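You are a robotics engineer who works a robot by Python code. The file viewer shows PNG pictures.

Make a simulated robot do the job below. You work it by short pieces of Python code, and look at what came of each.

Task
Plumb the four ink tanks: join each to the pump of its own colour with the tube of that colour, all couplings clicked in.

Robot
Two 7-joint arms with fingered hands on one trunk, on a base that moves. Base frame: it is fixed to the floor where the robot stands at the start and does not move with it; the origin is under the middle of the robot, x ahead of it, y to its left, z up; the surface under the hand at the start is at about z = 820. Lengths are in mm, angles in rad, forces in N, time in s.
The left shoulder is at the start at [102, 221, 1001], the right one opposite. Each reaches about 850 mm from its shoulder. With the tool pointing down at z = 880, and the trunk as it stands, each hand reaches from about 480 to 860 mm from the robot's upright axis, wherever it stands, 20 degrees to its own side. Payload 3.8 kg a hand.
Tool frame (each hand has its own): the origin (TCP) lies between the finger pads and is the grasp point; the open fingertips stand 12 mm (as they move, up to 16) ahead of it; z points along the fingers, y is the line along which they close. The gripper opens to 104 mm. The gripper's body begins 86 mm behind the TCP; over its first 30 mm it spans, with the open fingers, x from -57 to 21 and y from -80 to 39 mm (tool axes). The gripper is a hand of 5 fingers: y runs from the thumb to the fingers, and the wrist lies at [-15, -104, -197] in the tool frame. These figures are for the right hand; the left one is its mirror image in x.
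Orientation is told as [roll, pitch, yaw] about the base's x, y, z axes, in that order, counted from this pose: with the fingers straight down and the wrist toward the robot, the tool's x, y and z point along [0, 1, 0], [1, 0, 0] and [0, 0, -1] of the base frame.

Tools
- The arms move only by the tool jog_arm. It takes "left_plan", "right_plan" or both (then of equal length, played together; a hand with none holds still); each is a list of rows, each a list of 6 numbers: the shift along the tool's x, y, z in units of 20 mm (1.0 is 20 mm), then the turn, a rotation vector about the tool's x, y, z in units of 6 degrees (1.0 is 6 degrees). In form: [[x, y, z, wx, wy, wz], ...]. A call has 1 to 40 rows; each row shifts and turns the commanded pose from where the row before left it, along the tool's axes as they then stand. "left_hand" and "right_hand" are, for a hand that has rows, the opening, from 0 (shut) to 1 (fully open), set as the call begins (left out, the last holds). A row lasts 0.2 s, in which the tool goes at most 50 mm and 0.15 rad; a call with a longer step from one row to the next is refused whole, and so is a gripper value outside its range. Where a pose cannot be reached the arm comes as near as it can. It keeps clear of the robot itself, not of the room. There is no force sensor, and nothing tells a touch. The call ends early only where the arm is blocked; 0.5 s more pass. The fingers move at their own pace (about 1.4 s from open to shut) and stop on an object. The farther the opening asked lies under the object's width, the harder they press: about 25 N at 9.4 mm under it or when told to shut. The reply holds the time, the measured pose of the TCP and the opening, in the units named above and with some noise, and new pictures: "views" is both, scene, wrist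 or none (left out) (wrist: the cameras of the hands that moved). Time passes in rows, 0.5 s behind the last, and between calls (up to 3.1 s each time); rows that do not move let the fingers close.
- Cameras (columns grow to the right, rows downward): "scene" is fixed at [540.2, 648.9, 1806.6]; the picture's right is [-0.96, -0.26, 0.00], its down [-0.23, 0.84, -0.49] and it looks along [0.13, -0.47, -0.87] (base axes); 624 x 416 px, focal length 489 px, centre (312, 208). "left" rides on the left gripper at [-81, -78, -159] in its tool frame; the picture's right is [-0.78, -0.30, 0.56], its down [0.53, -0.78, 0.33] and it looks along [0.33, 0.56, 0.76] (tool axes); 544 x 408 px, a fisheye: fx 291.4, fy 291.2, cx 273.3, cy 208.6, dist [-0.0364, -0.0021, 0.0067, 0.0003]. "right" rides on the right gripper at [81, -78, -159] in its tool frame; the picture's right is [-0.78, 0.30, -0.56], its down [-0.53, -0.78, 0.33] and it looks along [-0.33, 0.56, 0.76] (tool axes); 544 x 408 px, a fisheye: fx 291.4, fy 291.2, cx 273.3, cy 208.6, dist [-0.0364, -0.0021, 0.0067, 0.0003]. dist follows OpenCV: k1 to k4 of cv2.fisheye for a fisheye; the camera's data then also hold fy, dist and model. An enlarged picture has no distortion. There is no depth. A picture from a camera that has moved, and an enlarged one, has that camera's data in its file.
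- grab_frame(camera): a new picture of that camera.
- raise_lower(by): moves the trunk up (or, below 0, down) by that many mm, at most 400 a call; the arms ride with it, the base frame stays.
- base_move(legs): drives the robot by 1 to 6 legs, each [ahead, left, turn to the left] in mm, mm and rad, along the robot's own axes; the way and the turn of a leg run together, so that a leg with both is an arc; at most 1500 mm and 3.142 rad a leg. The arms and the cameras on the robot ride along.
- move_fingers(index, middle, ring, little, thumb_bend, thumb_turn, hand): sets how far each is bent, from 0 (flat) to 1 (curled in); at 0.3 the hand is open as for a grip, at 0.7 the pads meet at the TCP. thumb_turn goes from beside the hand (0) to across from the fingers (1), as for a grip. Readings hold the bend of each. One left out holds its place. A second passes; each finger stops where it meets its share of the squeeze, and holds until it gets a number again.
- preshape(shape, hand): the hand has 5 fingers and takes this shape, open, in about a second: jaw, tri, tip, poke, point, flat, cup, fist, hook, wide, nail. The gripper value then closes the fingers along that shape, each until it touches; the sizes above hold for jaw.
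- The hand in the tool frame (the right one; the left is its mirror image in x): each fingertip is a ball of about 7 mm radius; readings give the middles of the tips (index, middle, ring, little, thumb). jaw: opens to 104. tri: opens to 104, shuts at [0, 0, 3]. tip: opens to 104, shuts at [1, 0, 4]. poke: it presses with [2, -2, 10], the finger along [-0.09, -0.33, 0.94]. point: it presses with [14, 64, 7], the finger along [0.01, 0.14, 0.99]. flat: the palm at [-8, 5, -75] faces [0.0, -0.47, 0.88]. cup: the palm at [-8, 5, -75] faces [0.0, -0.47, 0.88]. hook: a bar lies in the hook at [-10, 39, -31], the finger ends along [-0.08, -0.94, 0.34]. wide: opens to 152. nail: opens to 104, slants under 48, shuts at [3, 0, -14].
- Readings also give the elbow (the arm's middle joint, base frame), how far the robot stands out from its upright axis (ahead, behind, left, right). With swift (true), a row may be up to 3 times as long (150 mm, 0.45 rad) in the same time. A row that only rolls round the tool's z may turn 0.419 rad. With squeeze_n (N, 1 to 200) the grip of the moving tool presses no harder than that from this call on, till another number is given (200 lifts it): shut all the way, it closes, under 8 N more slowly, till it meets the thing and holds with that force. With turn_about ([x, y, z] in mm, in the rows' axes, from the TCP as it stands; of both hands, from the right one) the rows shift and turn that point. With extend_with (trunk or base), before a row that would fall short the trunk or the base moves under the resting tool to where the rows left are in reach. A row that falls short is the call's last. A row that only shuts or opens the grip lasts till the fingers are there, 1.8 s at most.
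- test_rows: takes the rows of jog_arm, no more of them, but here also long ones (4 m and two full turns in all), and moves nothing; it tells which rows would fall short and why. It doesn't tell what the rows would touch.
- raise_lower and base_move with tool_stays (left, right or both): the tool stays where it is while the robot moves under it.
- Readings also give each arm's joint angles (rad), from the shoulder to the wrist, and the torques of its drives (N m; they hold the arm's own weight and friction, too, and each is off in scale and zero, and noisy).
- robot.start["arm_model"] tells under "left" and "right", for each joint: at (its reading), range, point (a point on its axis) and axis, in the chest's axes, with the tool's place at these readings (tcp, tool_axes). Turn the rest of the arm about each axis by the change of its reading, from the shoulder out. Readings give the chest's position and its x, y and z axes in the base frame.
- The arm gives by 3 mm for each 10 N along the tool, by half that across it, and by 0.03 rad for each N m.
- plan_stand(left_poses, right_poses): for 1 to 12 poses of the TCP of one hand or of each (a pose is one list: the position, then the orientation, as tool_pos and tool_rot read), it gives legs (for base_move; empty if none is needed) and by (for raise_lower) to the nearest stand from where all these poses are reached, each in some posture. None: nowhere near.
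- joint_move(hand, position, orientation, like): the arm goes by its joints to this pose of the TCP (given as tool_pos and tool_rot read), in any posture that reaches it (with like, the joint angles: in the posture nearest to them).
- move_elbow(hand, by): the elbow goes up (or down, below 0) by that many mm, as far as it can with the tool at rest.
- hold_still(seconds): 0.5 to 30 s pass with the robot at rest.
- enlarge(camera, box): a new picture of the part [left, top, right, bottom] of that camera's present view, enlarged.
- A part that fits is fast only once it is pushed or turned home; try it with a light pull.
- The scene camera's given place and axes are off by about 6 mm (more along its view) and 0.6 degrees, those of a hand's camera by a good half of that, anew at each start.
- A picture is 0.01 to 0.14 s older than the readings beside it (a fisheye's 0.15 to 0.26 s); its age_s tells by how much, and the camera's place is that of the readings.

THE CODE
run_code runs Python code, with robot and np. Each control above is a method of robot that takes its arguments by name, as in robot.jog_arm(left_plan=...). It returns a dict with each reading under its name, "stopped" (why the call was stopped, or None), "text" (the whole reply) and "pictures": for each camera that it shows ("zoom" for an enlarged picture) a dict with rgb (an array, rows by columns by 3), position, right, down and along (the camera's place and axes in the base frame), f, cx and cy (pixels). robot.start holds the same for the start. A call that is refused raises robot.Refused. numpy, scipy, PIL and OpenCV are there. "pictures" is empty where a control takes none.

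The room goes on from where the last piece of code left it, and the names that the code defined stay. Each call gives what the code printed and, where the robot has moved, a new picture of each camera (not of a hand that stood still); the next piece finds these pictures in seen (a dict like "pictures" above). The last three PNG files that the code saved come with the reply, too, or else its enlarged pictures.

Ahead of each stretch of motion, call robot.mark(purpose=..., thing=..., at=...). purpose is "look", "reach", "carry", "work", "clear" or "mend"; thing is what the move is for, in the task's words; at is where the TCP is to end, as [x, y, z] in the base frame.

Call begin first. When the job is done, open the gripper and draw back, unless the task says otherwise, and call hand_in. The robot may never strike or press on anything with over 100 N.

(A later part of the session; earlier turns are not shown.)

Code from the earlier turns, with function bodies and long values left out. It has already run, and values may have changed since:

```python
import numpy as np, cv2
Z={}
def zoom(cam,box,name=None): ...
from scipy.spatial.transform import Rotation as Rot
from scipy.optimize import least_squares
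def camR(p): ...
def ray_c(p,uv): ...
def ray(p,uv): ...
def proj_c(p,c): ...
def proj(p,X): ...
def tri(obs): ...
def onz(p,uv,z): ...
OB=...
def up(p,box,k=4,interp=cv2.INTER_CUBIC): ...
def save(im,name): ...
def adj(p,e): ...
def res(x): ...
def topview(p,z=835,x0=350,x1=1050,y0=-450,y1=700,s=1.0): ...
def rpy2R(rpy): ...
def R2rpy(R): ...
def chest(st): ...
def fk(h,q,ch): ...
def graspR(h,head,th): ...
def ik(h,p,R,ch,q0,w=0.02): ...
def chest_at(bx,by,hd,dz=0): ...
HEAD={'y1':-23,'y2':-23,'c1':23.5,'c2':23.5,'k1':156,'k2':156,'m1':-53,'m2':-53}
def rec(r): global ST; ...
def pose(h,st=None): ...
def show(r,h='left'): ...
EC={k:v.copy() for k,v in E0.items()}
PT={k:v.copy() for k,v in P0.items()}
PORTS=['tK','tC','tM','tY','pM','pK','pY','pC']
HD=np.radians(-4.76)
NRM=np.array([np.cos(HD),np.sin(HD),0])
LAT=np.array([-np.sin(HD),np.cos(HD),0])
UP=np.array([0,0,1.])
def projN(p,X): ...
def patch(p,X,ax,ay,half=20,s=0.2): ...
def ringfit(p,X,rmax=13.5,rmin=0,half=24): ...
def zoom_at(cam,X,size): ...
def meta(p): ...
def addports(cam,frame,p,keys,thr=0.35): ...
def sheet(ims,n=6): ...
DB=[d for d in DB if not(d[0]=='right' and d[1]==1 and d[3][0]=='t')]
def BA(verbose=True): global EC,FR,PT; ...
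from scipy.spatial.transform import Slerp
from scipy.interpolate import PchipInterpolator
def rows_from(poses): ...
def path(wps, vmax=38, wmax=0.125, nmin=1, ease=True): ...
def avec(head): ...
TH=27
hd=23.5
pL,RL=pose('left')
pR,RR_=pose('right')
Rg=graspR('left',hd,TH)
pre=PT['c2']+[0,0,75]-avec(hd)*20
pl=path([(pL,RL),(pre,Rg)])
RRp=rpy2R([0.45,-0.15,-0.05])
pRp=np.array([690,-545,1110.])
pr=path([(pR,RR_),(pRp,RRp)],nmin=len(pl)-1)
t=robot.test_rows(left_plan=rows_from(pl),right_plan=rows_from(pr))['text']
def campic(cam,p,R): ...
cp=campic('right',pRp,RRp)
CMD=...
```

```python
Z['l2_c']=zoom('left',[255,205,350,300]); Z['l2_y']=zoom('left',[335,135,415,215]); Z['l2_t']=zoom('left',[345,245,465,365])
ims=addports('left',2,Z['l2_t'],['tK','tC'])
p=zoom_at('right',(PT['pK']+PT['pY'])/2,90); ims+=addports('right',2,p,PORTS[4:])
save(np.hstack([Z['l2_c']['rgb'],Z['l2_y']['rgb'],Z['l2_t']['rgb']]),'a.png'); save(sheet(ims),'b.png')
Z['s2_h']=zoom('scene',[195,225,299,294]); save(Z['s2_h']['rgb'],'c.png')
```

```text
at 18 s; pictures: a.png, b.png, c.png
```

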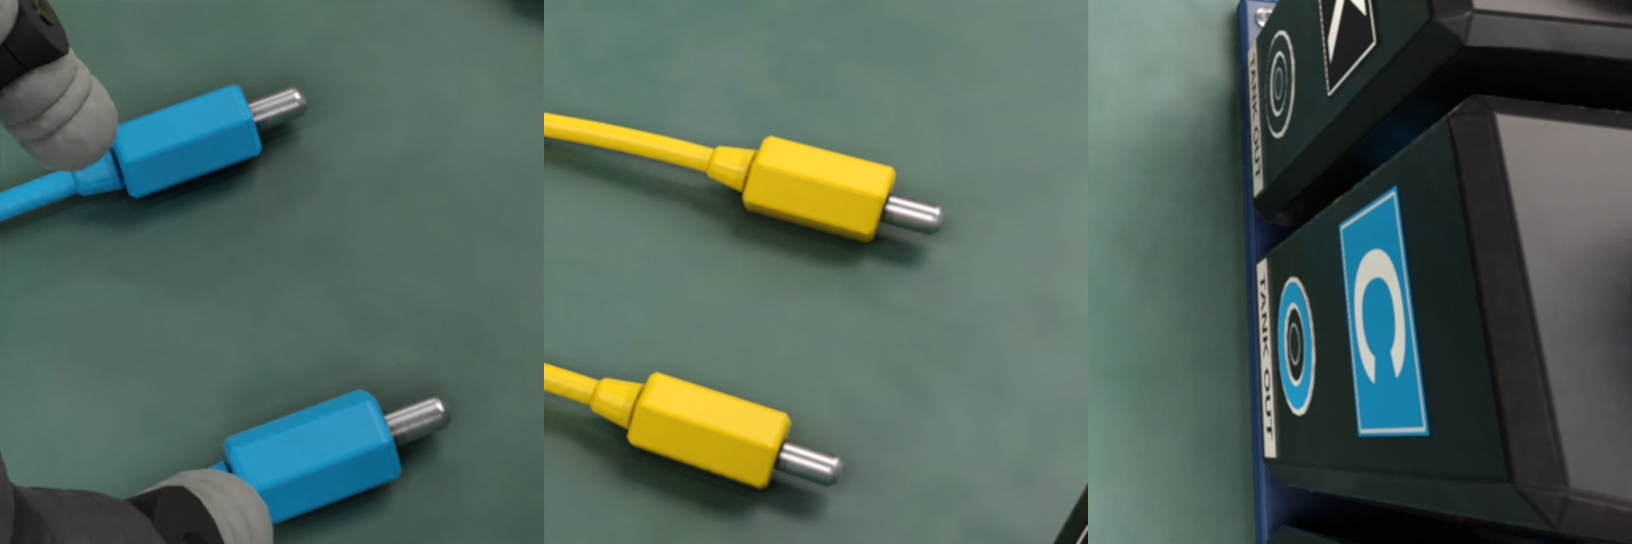

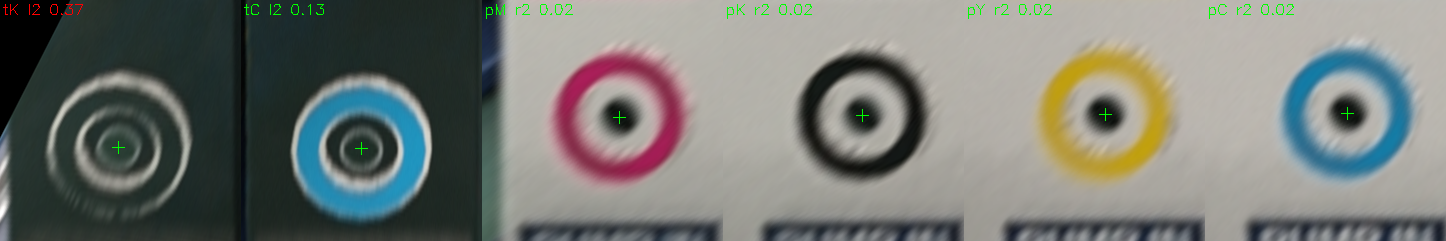

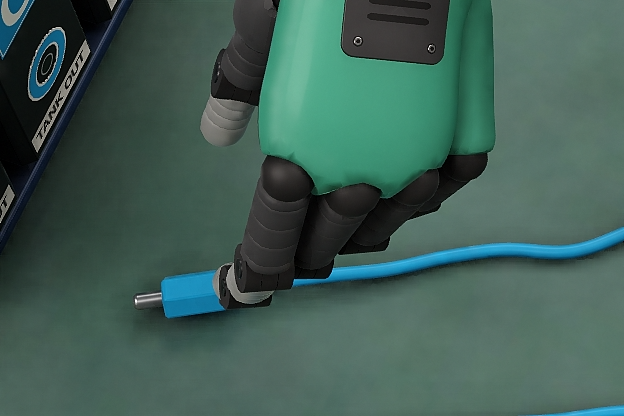

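```python
DIM=dict(af=16.,L=28.,rn=3.,Ln=11.,ch=1.0)
def plug_pts(D=None):
    D=D or DIM
    an=np.radians(np.arange(6)*60); rc=D['af']/2/np.cos(np.pi/6); ch=D['ch']; B=[]
    for a in an:
        for da in(-1,1):
            n=np.array([np.cos(a+da*np.pi/6),np.sin(a+da*np.pi/6)]); t=np.array([-n[1],n[0]])*da
            v=rc*np.array([np.cos(a),np.sin(a)])+t*0.5
            for sx in(-1,1):
                B.append([sx*(D['L']/2-ch),*v]); B.append([sx*D['L']/2,*(v*(1-ch/rc))])
    an=np.linspace(0,2*np.pi,24,endpoint=False); N=[]
    for x,r_ in[(D['L']/2,D['rn']),(D['L']/2+D['Ln']-1.2,D['rn']),(D['L']/2+D['Ln'],D['rn']-1.2)]:
        N+=[[x,r_*np.cos(a),r_*np.sin(a)] for a in an]
    return np.array(B),np.array(N)
def plugR(head,pitch=0,roll=0): return Rot.from_euler('ZYX',[head,-pitch,roll],degrees=True).as_matrix()
def hull_idx(uv): return cv2.convexHull(uv.astype('f4'),returnPoints=False)[:,0]
def draw_plug(p,C,R,im=None,k=1,col=(255,0,0),org=(0,0)):
    im=p['rgb'].copy() if im is None else im
    for V in plug_pts():
        uv=projN(p,C+V@R.T); h=(uv[hull_idx(uv)]-org+0.5)*k-0.5
        cv2.polylines(im,[np.round(h*16).astype('i4')],True,col,1,cv2.LINE_AA,4)
    return im
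def colmask(rgb,c):
    f=rgb.astype('f4'); R,G,B=f[...,0],f[...,1],f[...,2]; s=R+G+B+20
    if c=='c': return np.clip(((B-R)/s-0.10)/0.22,0,1)
    if c=='y': return np.clip(((R-B)/s-0.05)/0.3,0,1)
    if c=='m': return np.clip(((R-G)/s-0.0)/0.3,0,1)
    if c=='k': return np.clip(1-((G-R)/s-0.0)/0.06,0,1)
def edges(p,C,R,c,rad,D=None,nose=True,excl=None):
    # returns list of (part,i,j,t,normal,target_uv,weight)
    out=[]; f=cv2.GaussianBlur(p['rgb'].astype('f4'),(0,0),0.8); m=cv2.GaussianBlur(colmask(p['rgb'],c),(0,0),0.8) if c!='k' else None
    Vs=plug_pts(D); UV=[projN(p,C+V@R.T) for V in Vs]; HU=[uv[hull_idx(uv)].astype('f4') for uv in UV]
    pxmm=p['f']/np.linalg.norm(C-p['position']); rp=rad*pxmm; ts=np.arange(-rp-2,rp+2.01,0.25); H,W=f.shape[:2]
    rear=projN(p,C+np.array([[x,r_*np.cos(a),r_*np.sin(a)] for x,r_ in[(-14,5.8),(-23,4.5)] for a in np.linspace(0,6.28,12)])@R.T); rear=rear[hull_idx(rear)].astype('f4')
    for part in ([0,1] if nose else [0]):
        uv=UV[part]; idx=hull_idx(uv); cen=uv.mean(0); acc=0
        for i,j in zip(idx,np.roll(idx,-1)):
            e=uv[j]-uv[i]; L=np.linalg.norm(e)
            if L<1e-3: continue
            n=np.array([e[1],-e[0]])/L
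            if n@(uv[i]-cen)<0: n=-n
            step=0.8*pxmm; ss=np.arange((step-acc)%step,L,step); acc=(acc+L)%step
            for s_ in ss:
                q=uv[i]+e*s_/L
                if not(rp+3<q[0]<W-rp-3 and rp+3<q[1]<H-rp-3): continue
                if cv2.pointPolygonTest(HU[1-part],(float(q[0]),float(q[1])),True)>-0.7*pxmm: continue
                if part==0 and cv2.pointPolygonTest(rear,(float(q[0]),float(q[1])),True)>-0.5*pxmm: continue
                if excl is not None and excl(q): continue
                pts=(q+ts[:,None]*n).astype('f4')
                if part==0 and m is not None:
                    v=cv2.remap(m,pts[None,:,0],pts[None,:,1],cv2.INTER_LINEAR)[0]; g=-(v[8:]-v[:-8]); thr=0.2
                    vv=cv2.remap(f,pts[None,:,0],pts[None,:,1],cv2.INTER_LINEAR)[0]
                else:
                    v=cv2.remap(f,pts[None,:,0],pts[None,:,1],cv2.INTER_LINEAR)[0]
                    ch=np.stack([v.mean(1)*0.35,(v[:,1]-v[:,0])*1.5,(v[:,1]-v[:,2])],1)
                    g=np.linalg.norm(ch[8:]-ch[:-8],axis=1); thr=5
                tt=ts[4:-4]; gg=g*np.exp(-0.5*(tt/rp)**2); k=np.argmax(gg)
                if g[k]<thr or k in(0,len(g)-1): continue
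                lo,hi=max(k-6,0),min(k+7,len(g)); ww=np.clip(g[lo:hi]-0.6*g[k],0,None); t_=(ww*tt[lo:hi]).sum()/ww.sum()
                out.append((part,i,j,s_/L,n,q+t_*n,pxmm))
    return out
def edge_res(p,C,R,ed,D=None):
    if not ed: return np.zeros(0)
    UV=[projN(p,C+V@R.T) for V in plug_pts(D)]
    return np.array([(n@(UV[pt][i]*(1-t)+UV[pt][j]*t-q))/pm for pt,i,j,t,n,q,pm in ed])
def crop_over(p,C,R,half=32,out=420,ed=None,extra=None):
    uv=projN(p,C+R[:,0]*5); pm=p['f']/np.linalg.norm(C-p['position']); k=out/(2*half*pm); org=uv-half*pm
    M=np.array([[k,0,-(org[0]-0.5)*k-0.5],[0,k,-(org[1]-0.5)*k-0.5]]); im=cv2.warpAffine(p['rgb'],M,(out,out),flags=cv2.INTER_CUBIC)
    if ed is not None:
        draw_plug(p,C,R,im,k,org=org)
        for e in ed: 
            q=(e[5]-org+0.5)*k-0.5; cv2.circle(im,(int(round(q[0])),int(round(q[1]))),1,(255,255,255),-1)
    if extra is not None:
        for X,col in extra:
            q=(projN(p,X)-org+0.5)*k-0.5; cv2.drawMarker(im,(int(round(q[0])),int(round(q[1]))),col,0,10)
    return im
for k,uv in [('c1',(186,141)),('c2',(312,459))]: DB.append(('left',2,meta(Z['l2_c']),k,np.array(uv,float),2.0))
for k,uv in [('y1',(819.5-544,189)),('y2',(709-544,431))]: DB.append(('left',2,meta(Z['l2_y']),k,np.array(uv,float),1.5))
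DB.append(('left',2,meta(Z['l2_t']),'tK',np.array([1280-1088,84.]),1.0))
BA()
def A(p,cam,frame=None):
    e=EC[cam].copy()
    if (cam,frame) in FR: e=e+FR[(cam,frame)]
    return adj(p,e)
# size fit
views=[(A(Z['l2_y'],'left',2),'y1'),(A(Z['l2_y'],'left',2),'y2'),(A(Z['l2_c'],'left',2),'c1'),(A(Z['s_yc'],'scene'),'y1'),(A(Z['s_yc'],'scene'),'y2'),(A(Z['s_yc'],'scene'),'c1'),(A(Z['s_c'],'scene'),'c2')]
xs=np.r_[16,28,3,11,1.0,np.array([[*PT[k][:2],HEAD[k]] for _,k in views]).ravel()]
def unp(x,i): return np.r_[x[5+3*i:7+3*i],PT[views[i][1]][2]],plugR(x[7+3*i])
def Dof(x): return dict(af=x[0],L=x[1],rn=x[2],Ln=x[3],ch=x[4])
for rad in [2.5,1.5,0.8,0.8]:
    eds=[edges(p,*unp(xs,i),k[0],rad,Dof(xs)) for i,(p,k) in enumerate(views)]
    xs=least_squares(lambda x:np.concatenate([edge_res(p,*unp(x,i),eds[i],Dof(x)) for i,(p,k) in enumerate(views)]),xs,loss='cauchy',f_scale=0.3,max_nfev=15).x
print(xs[:5]);print(xs[5:].reshape(-1,3)); DIM=Dof(xs)
save(sheet([crop_over(p,*unp(xs,i),ed=eds[i]) for i,(p,k) in enumerate(views)],4),'a.png')
```

```text
cost 19.596751976078465 n 94 zport,zplug [868.   827.32] [2.25 2.26]
scene [-3.57  2.23 -1.8 ] [ 0.35 -0.19 -0.1 ]
right [3.63 3.45 2.6 ] [ 0.1   0.11 -0.03]
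left [ 0.1   1.45 -0.68] [ 0.01  0.02 -0.23]
tK [901.  323.6 868. ]; tC [895.74 261.99 868.03]; tM [891.17 200.23 868.  ]; tY [886.22 138.45 867.99]; pM [874.28  -9.98 868.  ]; pK [870.12 -61.8  868.  ]; pY [ 866.02 -113.62  867.99]; pC [ 861.87 -165.44  867.99]; y1 [899.16 473.7  827.41]; y2 [874.86 414.34 827.32]; c1 [798.21 374.16 827.11]; k1 [604.29  63.41 827.24]; k2 [579.21   4.63 827.24]; m1 [ 730.09 -266.14  827.31]; m2 [ 679.15 -304.56  827.31]; c2 [824.24 315.66 827.09]; 
outliers [('left', 0, 'k1t', np.float64(2.2)), ('left', 0, 'k2t', np.float64(1.5)), ('scene', 0, 'tC', np.float64(1.1)), ('scene', 0, 'm1', np.float64(1.0)), ('left', 0, 'c1t', np.float64(1.0))]
frames {('left', 2): ([-0.1, -0.3, -0.6], [-0.01, -0.06, -0.01]), ('right', 0): ([0.6, 0.1, 0.1], [0.06, 0.05, -0.01]), ('right', 1): ([-0.3, 0.2, -0.0], [-0.04, -0.05, -0.02]), ('right', 2): ([0.0, -0.0, 0.1], [-0.0, 0.02, 0.02])}
[14.5  26.34  1.99 10.71  1.22]
[[898.83 473.93 -21.01]
 [874.59 414.58 -21.49]
 [797.99 373.78  26.  ]
 [899.06 473.29 -22.29]
 [874.96 414.3  -22.1 ]
 [798.16 374.16  23.98]
 [824.27 315.87  22.96]]
at 18 s; pictures: a.png
```

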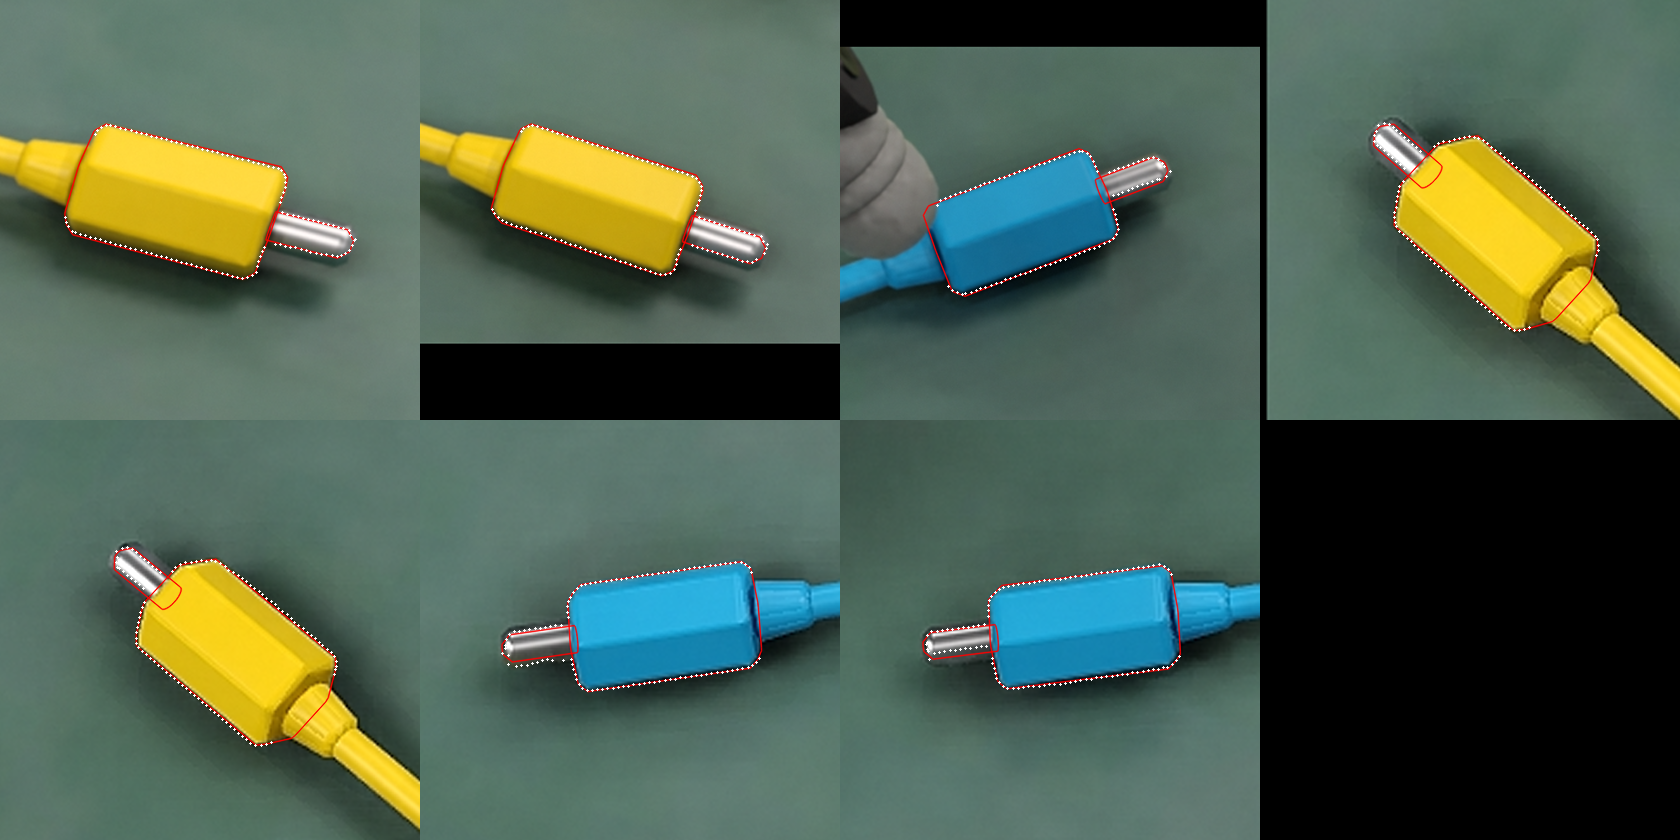

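```python
DIM=dict(af=14.4,L=26.3,rn=2.6,Ln=11.0,ch=1.2)
TIP=np.array([-0.2,-0.7,3.2])
def move(wps,hand=None,test=True,tail=0,lead=0,extra={},**kw):
    global CMD
    pl=path([CMD]+wps,**kw); rows=[[0.]*6]*lead+rows_from(pl)+[[0.]*6]*tail
    if test:
        t=robot.test_rows(left_plan=rows)['text']
        if 'every row is in reach' not in t: print('NOT MOVED',t); return None
    a=dict(left_plan=rows,**extra)
    if hand is not None: a['left_hand']=hand
    r=rec(robot.jog_arm(**a)); CMD=pl[-1]
    p,R=pose('left'); print(len(rows),'rows; meas-cmd',p-CMD[0],np.degrees(Rot.from_matrix(R@CMD[1].T).as_rotvec())); show(r)
    return r
def grasp_pose(C,head,zb=828.3,back=1.0,th=None):
    R=graspR('left',head,th or TH); B=np.array([C[0],C[1],zb])-avec(head)*back
    return B-R@TIP,R
G=grasp_pose(PT['c2'],23.2,zb=829.5)
robot.mark(purpose='reach',thing='cyan tube, right coupling',at=[float(v) for v in G[0]])
r=move([(G[0]+[0,0,25],G[1]),G],vmax=22)
```

```text
5 rows; meas-cmd [-1.15 -0.37  0.04] [-0.01 -0.12  0.02]
t 19.2 stopped None pos [820.4, 314.9, 832.3] rot [-0.473, 0.001, 1.976] gap 41.7
 q [1.993, 0.895, -1.71, 1.337, 0.894, -1.744, 2.527] elbow [457.8, 291.6, 1018.0] tau [14.47, -1.48, 7.16, -0.81, -0.77, -0.16, -0.06]
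 tips [[-0.6, 28.1, 3.5], [9.4, -4.3, -47.0], [24.0, -7.4, -54.2], [36.8, -7.7, -62.5], [0.1, -29.7, 2.6]] bend [0.53, 0.93, 0.95, 0.96, 0.54, 1.0]
at 19 s; pictures: scene, left
```

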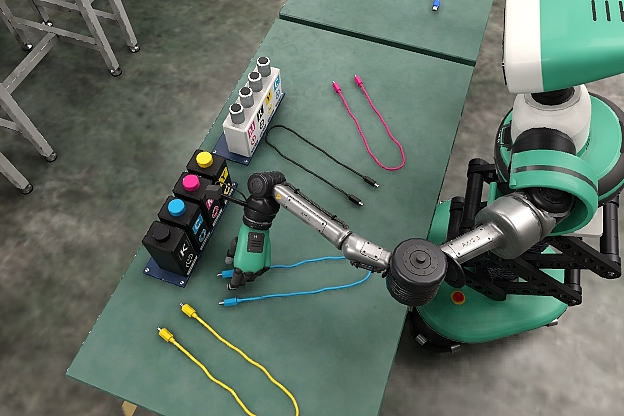

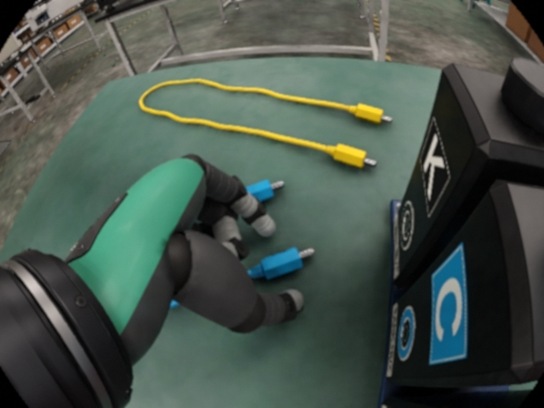

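```python
Z['l3_c']=zoom('left',[225,185,355,315]); Z['s3_h']=zoom_at('scene',PT['c2'],104); Z['l3_t']=zoom('left',[330,200,470,340]); Z['l3_y']=zoom('left',[310,60,430,180])
save(np.hstack([Z['l3_c']['rgb'],Z['l3_t']['rgb'],Z['l3_y']['rgb']]),'a.png'); save(Z['s3_h']['rgb'],'b.png')
```

```text
at 19 s; pictures: a.png, b.png
```

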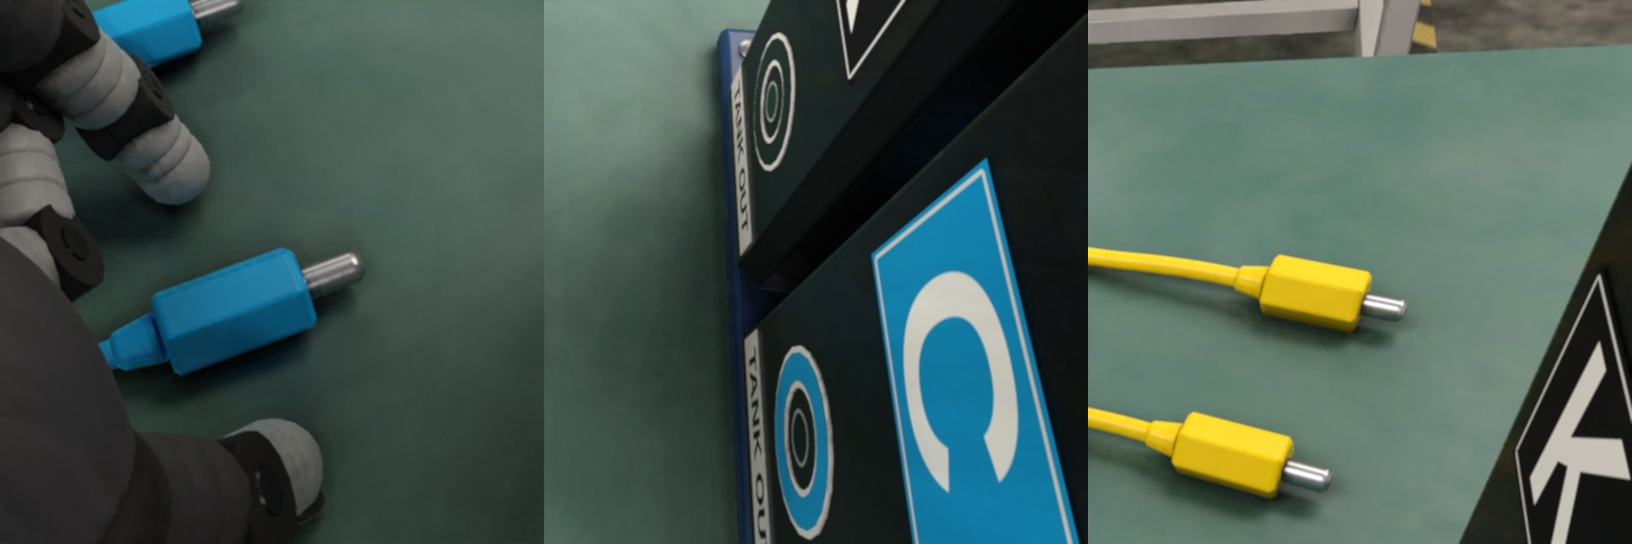

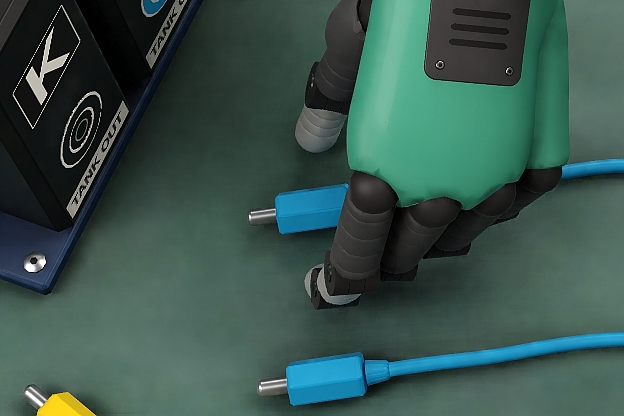

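```python
def fitplug(views,C,ang,c,free=(0,1,2,3,4,5),rads=(3,1.5,0.8),prior=None,nose=True):
    x=np.r_[C,ang].astype(float); fr=list(free); x0=x.copy()
    sig=np.array(prior if prior is not None else [20,20,20,30,30,30.])
    def full(y): z=x.copy(); z[fr]=y; return z
    for rad in rads:
        eds=[edges(p,x[:3],plugR(*x[3:]),c,rad,nose=nose) for p in views]
        def f(y):
            z=full(y); return np.r_[np.concatenate([edge_res(p,z[:3],plugR(*z[3:]),e) for p,e in zip(views,eds)]),0.3*(z-x0)/sig]
        x=full(least_squares(f,x[fr],loss='cauchy',f_scale=max(0.25,rad/5),max_nfev=20).x)
    return x,eds
def addplug(cam,frame,p,k,head=None,sig=None):
    pa=A(p,cam,frame); x,eds=fitplug([pa],PT[k],[HEAD[k] if head is None else head,0,0],k[0],free=(0,1,3))
    DB.append((cam,frame,meta(p),k,projN(pa,x[:3]),sig or 1.0)); print(k,x)
    return crop_over(pa,x[:3],plugR(*x[3:]),ed=eds[0],out=241)
ims=addports('left',3,Z['l3_t'],['tK','tC'],thr=0.5)
for n,k in [('l3_c','c2'),('l3_y','y1'),('l3_y','y2')]: ims.append(addplug('left',3,Z[n],k))
BA(); save(sheet(ims),'a.png')
pl_=A(Z['l3_c'],'left',3); ps_=A(Z['s3_h'],'scene')
print('thumb',tri([(pl_,(277,462)),(ps_,(317,131))])); print('index',tri([(pl_,(171,167)),(ps_,(324,286))]))
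p,R=pose('left'); print([ (p+R@np.array(t)).round(1) for t in np.array(ST['left_fingertips'])[[4,0]]])
print([projN(pl_,p+R@np.array(t)).round(1) for t in np.array(ST['left_fingertips'])[[4,0]]],[projN(ps_,p+R@np.array(t)).round(1) for t in np.array(ST['left_fingertips'])[[4,0]]])
```

```text
c2 [823.67 316.55 827.09  23.94   0.     0.  ]
y1 [898.53 474.3  827.41 -23.05   0.     0.  ]
y2 [874.29 415.27 827.32 -23.52   0.     0.  ]
cost 20.628608672714748 n 99 zport,zplug [868.22 827.51] [2.17 2.19]
scene [-3.25  2.51 -1.68] [ 0.37 -0.2  -0.1 ]
right [3.53 3.4  2.33] [ 0.1   0.11 -0.03]
left [ 0.01  1.87 -0.72] [ 0.04  0.03 -0.25]
tK [900.61 323.65 868.22]; tC [895.56 262.03 868.24]; tM [890.89 200.31 868.22]; tY [885.95 138.55 868.21]; pM [874.04  -9.85 868.22]; pK [869.88 -61.66 868.21]; pY [ 865.8  -113.48  868.21]; pC [ 861.65 -165.29  868.21]; y1 [898.82 473.64 827.54]; y2 [874.53 414.35 827.53]; c1 [797.96 374.18 827.28]; k1 [604.11  63.53 827.43]; k2 [579.03   4.75 827.43]; m1 [ 729.92 -266.02  827.5 ]; m2 [ 679.   -304.44  827.5 ]; c2 [823.95 315.77 827.34]; 
outliers [('left', 0, 'k1t', np.float64(2.1)), ('left', 0, 'k2t', np.float64(1.4)), ('left', 2, 'c2', np.float64(1.1)), ('scene', 0, 'm1', np.float64(1.0)), ('left', 0, 'c1t', np.float64(1.0))]
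frames {('left', 3): ([0.1, 0.3, -0.0], [0.02, 0.05, 0.02]), ('right', 0): ([0.6, 0.1, 0.1], [0.06, 0.05, -0.01]), ('right', 1): ([-0.3, 0.2, -0.0], [-0.04, -0.05, -0.02]), ('right', 2): ([0.0, -0.0, 0.0], [-0.0, 0.02, 0.02])}
thumb (array([833.11, 289.  , 830.99]), [0.8, 0.8])
index (array([810.03, 342.97, 829.08]), [0.1, 0.1])
[array([833.1, 288. , 830. ]), array([811.3, 341.6, 829.4])]
[array([272.6, 472.6]), array([176.1, 173. ])] [array([316.1, 130.3]), array([321.7, 281.1])]
at 19 s; pictures: a.png
```

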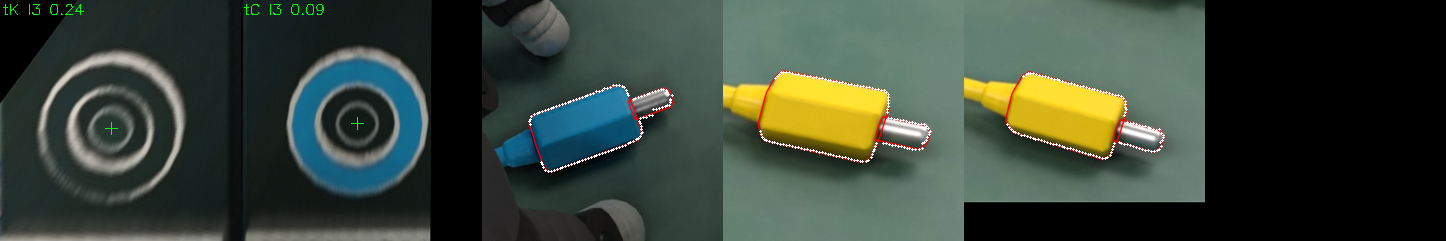

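```python
G=(CMD[0]+[0,0,-2.0]+avec(23.2)*0.8,CMD[1])
r=move([G],hand=0.0,tail=4)
Z['l4_c']=zoom('left',[235,205,335,305]); Z['s4_h']=zoom_at('scene',PT['c2'],104)
save(Z['l4_c']['rgb'],'a.png'); save(Z['s4_h']['rgb'],'b.png')
```

```text
6 rows; meas-cmd [-0.98  0.72  2.04] [ 0.09 -0.07  0.07]
t 20.9 stopped None pos [821.3, 316.3, 832.3] rot [-0.473, -0.001, 1.977] gap 11.7
 q [1.99, 0.892, -1.71, 1.33, 0.892, -1.74, 2.527] elbow [458.7, 286.3, 1014.8] tau [13.13, -1.19, 6.41, -0.44, -0.4, 0.0, -0.13]
 tips [[-1.4, 11.0, 4.2], [8.8, -3.5, -48.5], [25.0, -7.0, -56.0], [35.7, -8.5, -62.0], [-1.1, -13.1, 3.6]] bend [0.66, 0.93, 0.96, 0.97, 0.65, 1.0]
at 21 s; pictures: scene, left, a.png, b.png
```

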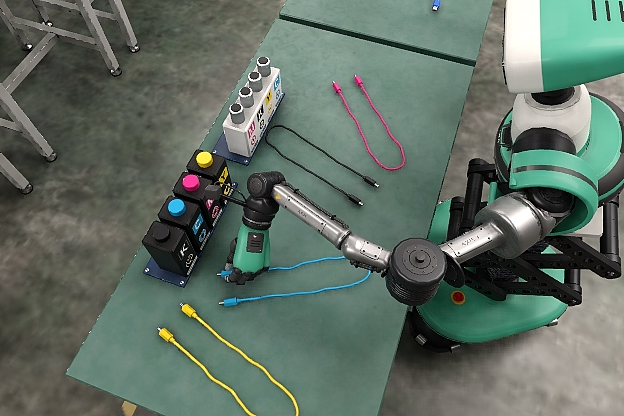

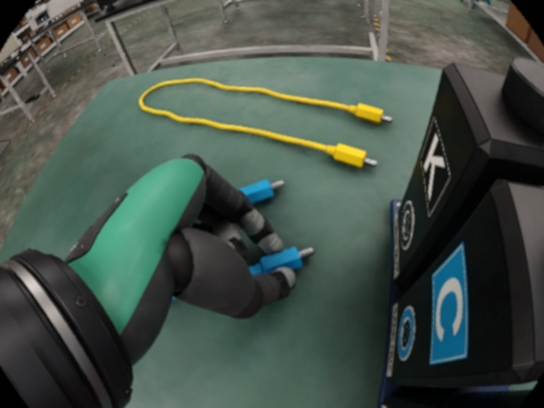

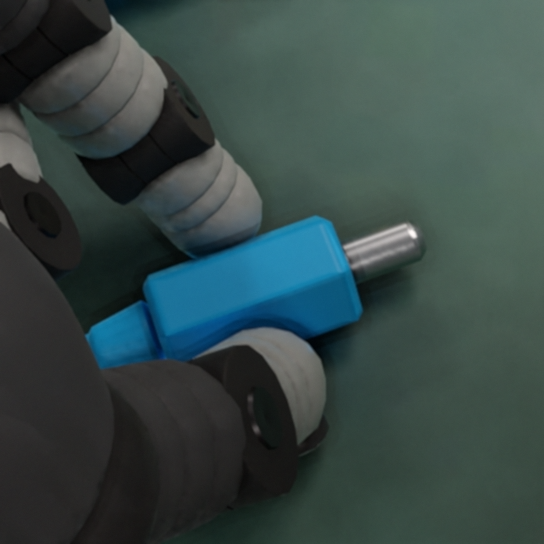

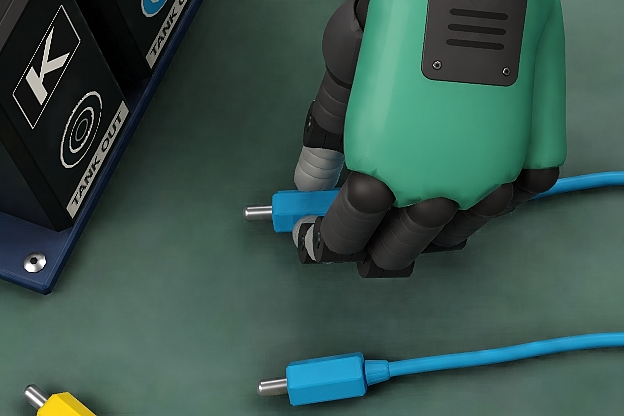

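```python
robot.mark(purpose='carry',thing='cyan tube to the cyan pump',at=[846,-164,871])
r=move([(CMD[0]+[-1,0,15],CMD[1]),(CMD[0]+[-10,-10,55],CMD[1])],vmax=18)
Z['l5_c']=zoom('left',[235,205,335,305]); Z['s5_h']=zoom_at('scene',pose('left')[0],104)
def ang_of(R):
    a=Rot.from_matrix(R).as_euler('ZYX',degrees=True); return np.array([a[0],-a[1],a[2]])
p,R=pose('left')
GR=dict(C=np.array([-1.5,-1,5.0]),R=graspR('left',0,TH).T@plugR(0))
vs=[A(Z['l5_c'],'left'),A(Z['s5_h'],'scene')]
x,eds=fitplug(vs,p+R@GR['C'],ang_of(R@GR['R']),'c',rads=(4,2.5,1.5,0.8))
print(x,R.T@(x[:3]-p))
save(np.vstack([np.hstack([crop_over(v,x[:3],plugR(*x[3:]),out=520) for v,e in zip(vs,eds)]),np.hstack([crop_over(v,x[:3],plugR(*x[3:]),ed=e,out=520) for v,e in zip(vs,eds)])]),'a.png')
```

```text
5 rows; meas-cmd [-1.98  0.82 -0.16] [ 0.1   0.06 -0.04]
t 22.5 stopped None pos [810.3, 306.4, 885.1] rot [-0.471, -0.002, 1.975] gap 9.8
 q [2.061, 0.906, -1.655, 1.381, 0.899, -1.854, 2.477] elbow [451.4, 293.1, 1035.1] tau [14.64, -1.85, 7.38, -0.73, -0.84, -0.18, -0.04]
 tips [[-1.4, 11.0, 4.2], [8.3, -2.6, -53.8], [24.8, -5.8, -61.0], [36.4, -7.4, -67.2], [-0.8, -12.0, 2.2]] bend [0.66, 0.97, 0.99, 1.0, 0.66, 1.0]
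[814.03 306.21 877.11  23.75   7.03  -2.74] [ 0.63 -1.66  8.64]
at 23 s; pictures: scene, left, a.png
```

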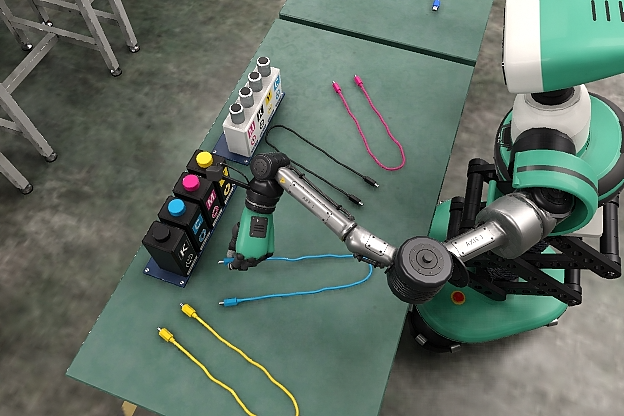

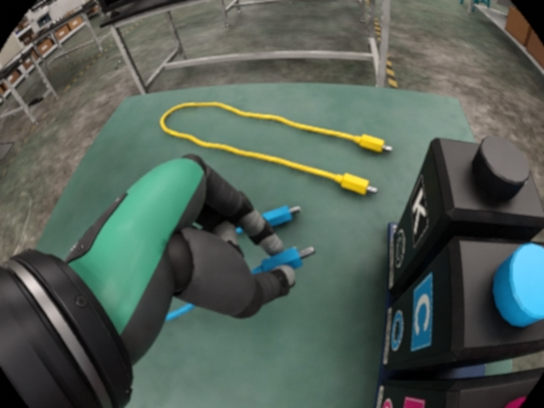

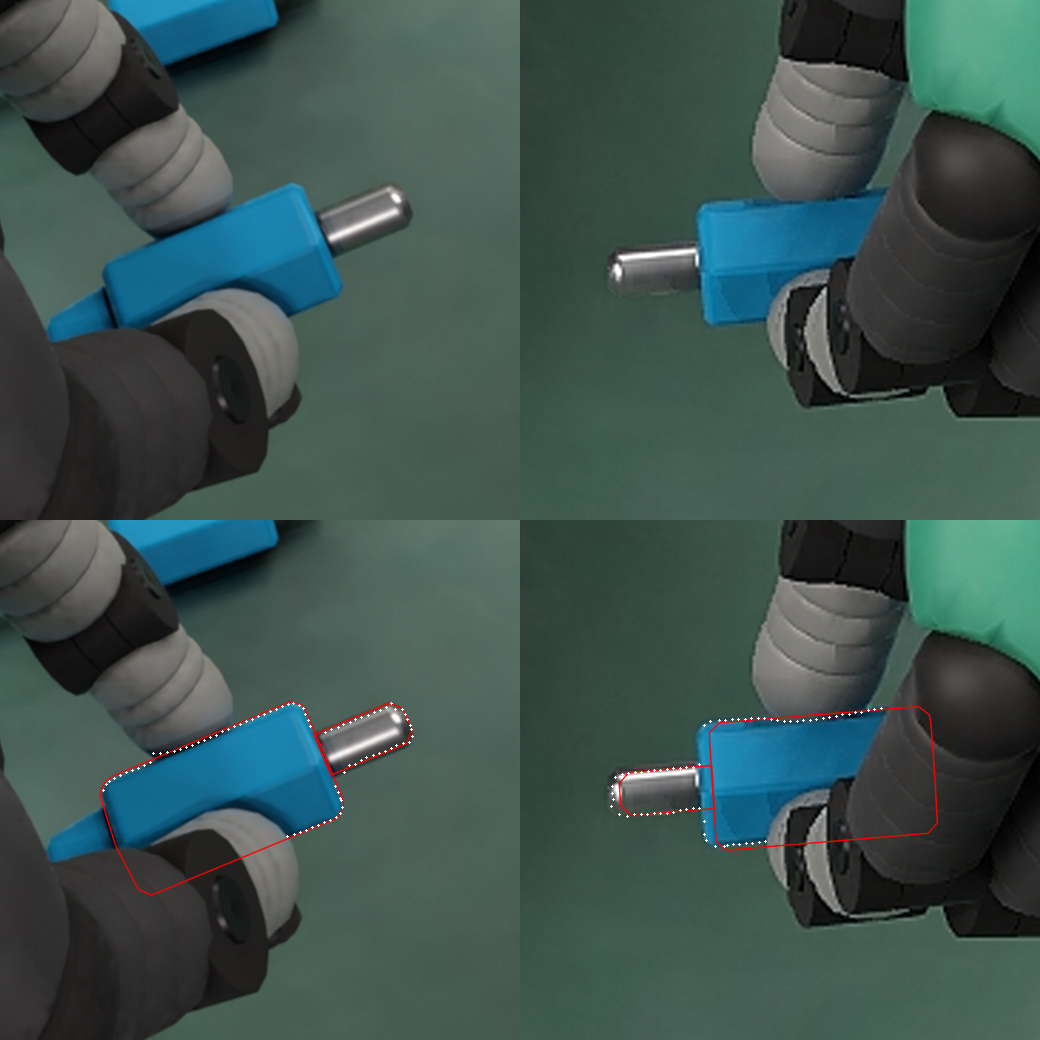

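```python
r=robot.grab_frame(camera='left'); print(r['text'][:900])
Z['l5b_c']=zoom('left',[235,205,335,305])
save(np.hstack([Z['l4_c']['rgb'],Z['l5_c']['rgb'],Z['l5b_c']['rgb']]),'a.png')
```

```text
taken
at 23 s; pictures: a.png
```

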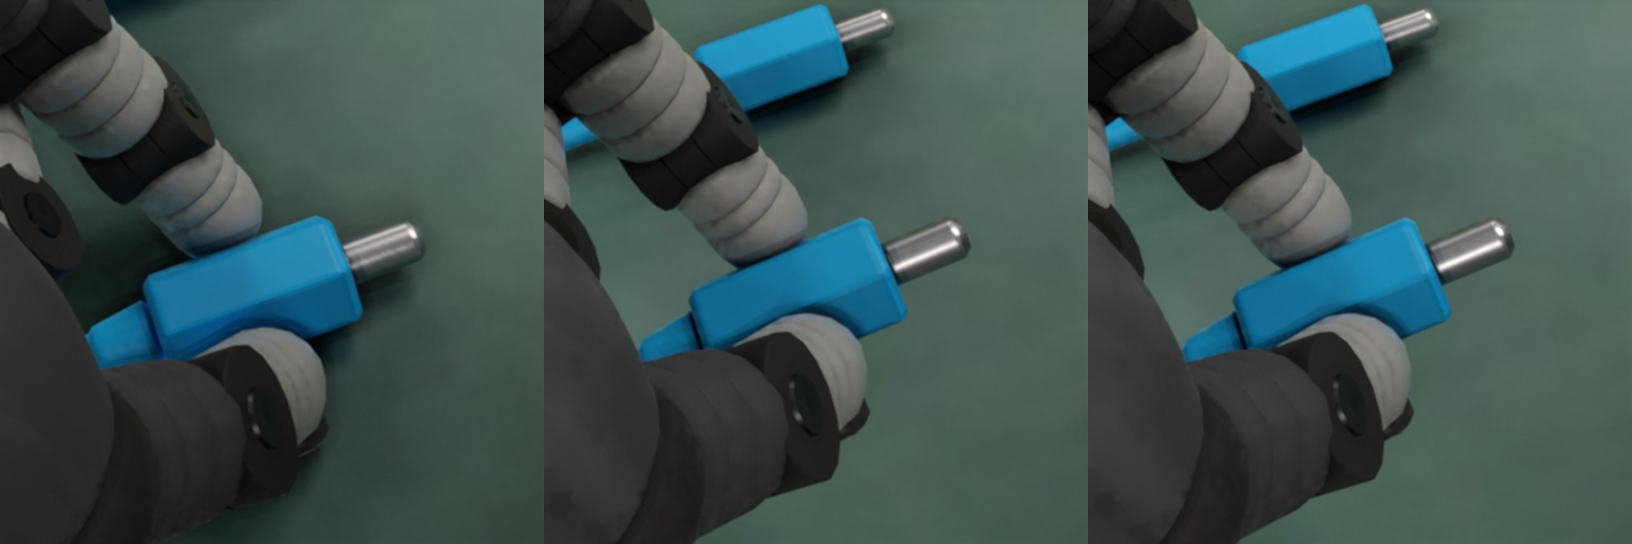

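```python
GR=dict(C=np.array([0.0,-1.3,8.3]),R=graspR('left',0,TH).T@plugR(0,3,0))
TIPX=DIM['L']/2+DIM['Ln']
def tool_for(port,stand,GR=None,dl=0,dz=0):
    GR=GR or globals()['GR']
    # tool pose that puts the plug axis on the port axis, nose tip 'stand' mm in front of the face; no roll of the hand
    a_t=GR['R'][:,0]; Rn=graspR('left',np.degrees(HD),TH)
    a_w=Rn@a_t; v=np.cross(a_w,NRM); Rc=Rot.from_rotvec(v/ (np.linalg.norm(v)+1e-12)*np.arcsin(np.linalg.norm(v))).as_matrix()
    R=Rc@Rn; C=PT[port]-NRM*(stand+TIPX)+LAT*dl+UP*dz
    return C-R@GR['C'],R
Gp=tool_for('pC',25)
print(Gp[0],R2rpy(Gp[1]))
wps=[(np.array([795,200,905.]),graspR('left',12,TH)),(np.array([785,-60,905.]),graspR('left',-3,TH)),(Gp[0]+[-12,15,10],Gp[1]),Gp]
robot.mark(purpose='carry',thing='cyan tube to the cyan pump',at=[float(v) for v in Gp[0]])
r=move(wps,vmax=30)
```

```text
[ 809.41 -159.64  875.79] [-0.42  0.    1.49]
18 rows; meas-cmd [-0.11 -0.26  1.41] [0.18 0.09 0.19]
t 26.6 stopped None pos [809.3, -159.9, 877.2] rot [-0.417, -0.003, 1.491] gap 0.1
 q [2.143, -0.101, -1.758, 1.028, 1.213, -1.881, 2.642] elbow [533.8, 20.7, 1060.8] tau [15.67, 2.4, 5.28, -1.79, -0.75, -0.31, -0.01]
 tips [[-2.1, 4.2, 3.3], [8.9, -3.5, -46.7], [25.0, -7.1, -56.6], [35.5, -7.3, -62.4], [-0.4, -6.6, 2.9]] bend [0.7, 0.93, 0.95, 0.96, 0.7, 1.0]
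at 27 s; pictures: scene, left
```

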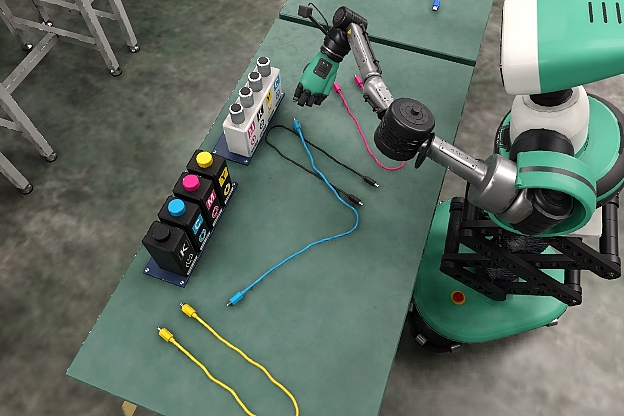

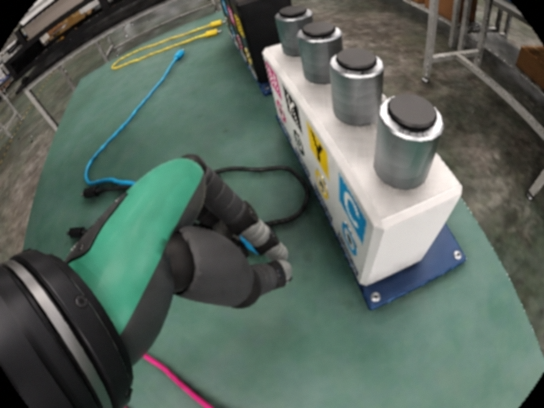

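```python
Z['s6']=zoom('scene',[245,85,349,154]); Z['l6_p']=zoom('left',[275,110,415,280]); Z['s6b']=zoom('scene',[190,262,294,331]); Z['l6_f']=zoom('left',[215,195,315,305])
ims=addports('left',6,Z['l6_p'],PORTS[4:]); save(sheet(ims,4),'c.png')
save(np.hstack([Z['s6']['rgb'],Z['s6b']['rgb']]),'a.png'); save(np.hstack([Z['l6_p']['rgb'],Z['l6_f']['rgb']]),'b.png')
BA()
```

```text
cost 21.063965668498824 n 103 zport,zplug [868.27 827.53] [2.15 2.18]
scene [-3.04  2.57 -1.84] [ 0.38 -0.22 -0.13]
right [3.77 3.21 2.44] [ 0.12  0.11 -0.05]
left [ 0.17  1.82 -0.71] [ 0.04  0.   -0.3 ]
tK [900.81 323.8  868.27]; tC [895.81 262.18 868.29]; tM [891.19 200.44 868.27]; tY [886.3  138.66 868.26]; pM [874.55  -9.82 868.25]; pK [870.42 -61.58 868.29]; pY [ 866.35 -113.47  868.26]; pC [ 862.21 -165.29  868.26]; y1 [898.9  473.83 827.57]; y2 [874.66 414.5  827.56]; c1 [798.12 374.25 827.3 ]; k1 [604.45  63.42 827.45]; k2 [579.41   4.62 827.45]; m1 [ 730.56 -266.16  827.52]; m2 [ 679.66 -304.62  827.52]; c2 [824.17 315.86 827.35]; 
outliers [('left', 0, 'k1t', np.float64(2.1)), ('left', 0, 'k2t', np.float64(1.4)), ('left', 2, 'c2', np.float64(1.1)), ('scene', 0, 'm1', np.float64(1.0)), ('left', 0, 'k2', np.float64(1.0))]
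frames {('left', 6): ([-0.2, 0.1, 0.1], [-0.02, -0.03, -0.02]), ('right', 0): ([0.6, 0.1, 0.1], [0.06, 0.05, -0.02]), ('right', 1): ([-0.3, 0.2, -0.0], [-0.04, -0.05, -0.02]), ('right', 2): ([0.0, -0.0, 0.1], [0.0, 0.02, 0.03])}
at 28 s; pictures: c.png, a.png, b.png
```

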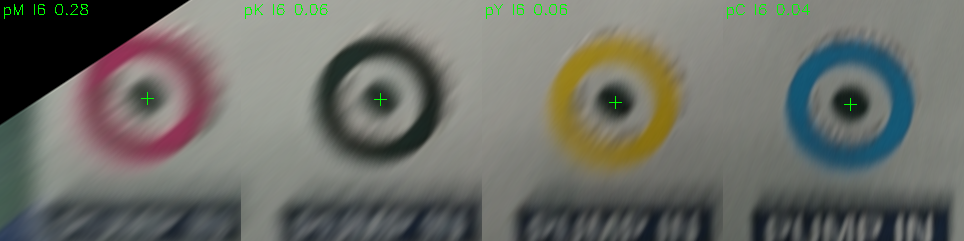

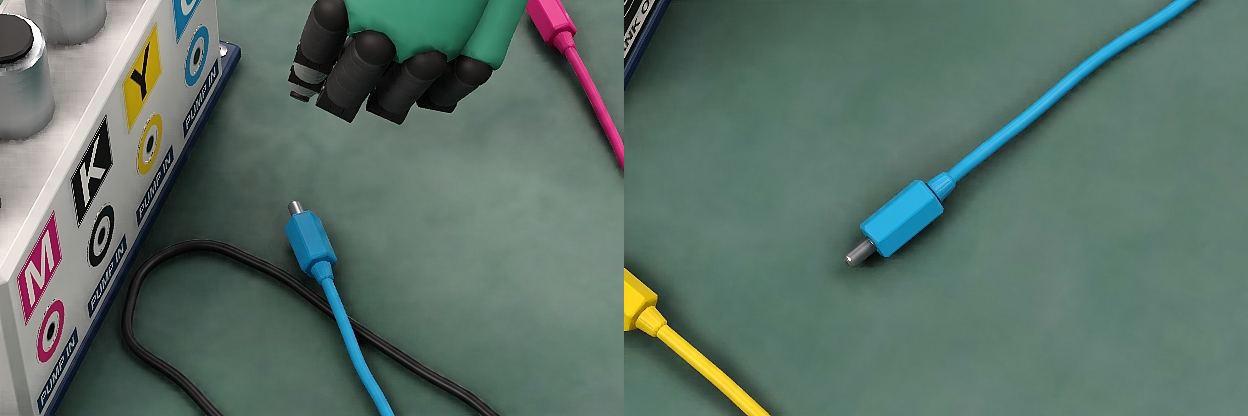

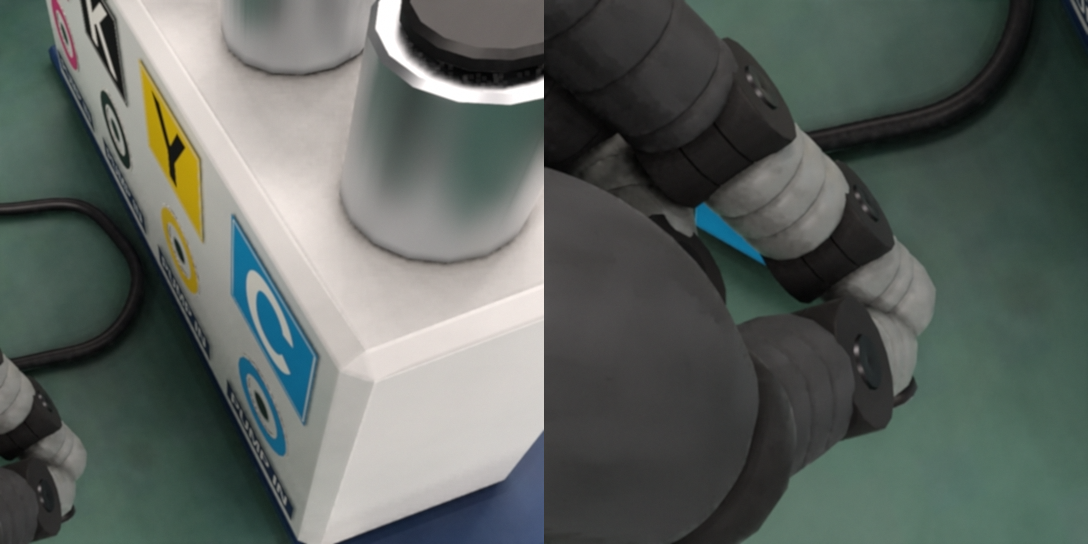

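```python
Z['s6c']=zoom('scene',[300,165,404,234]); Z['l6_k']=zoom('left',[50,150,160,260])
S6=A(robot.grab_frame(camera='scene')['pictures']['scene'],'scene')
save(topview(S6,z=824),'a.png'); save(Z['s6c']['rgb'],'b.png'); save(Z['l6_k']['rgb'],'c.png')
```

```text
at 28 s; pictures: a.png, b.png, c.png
```

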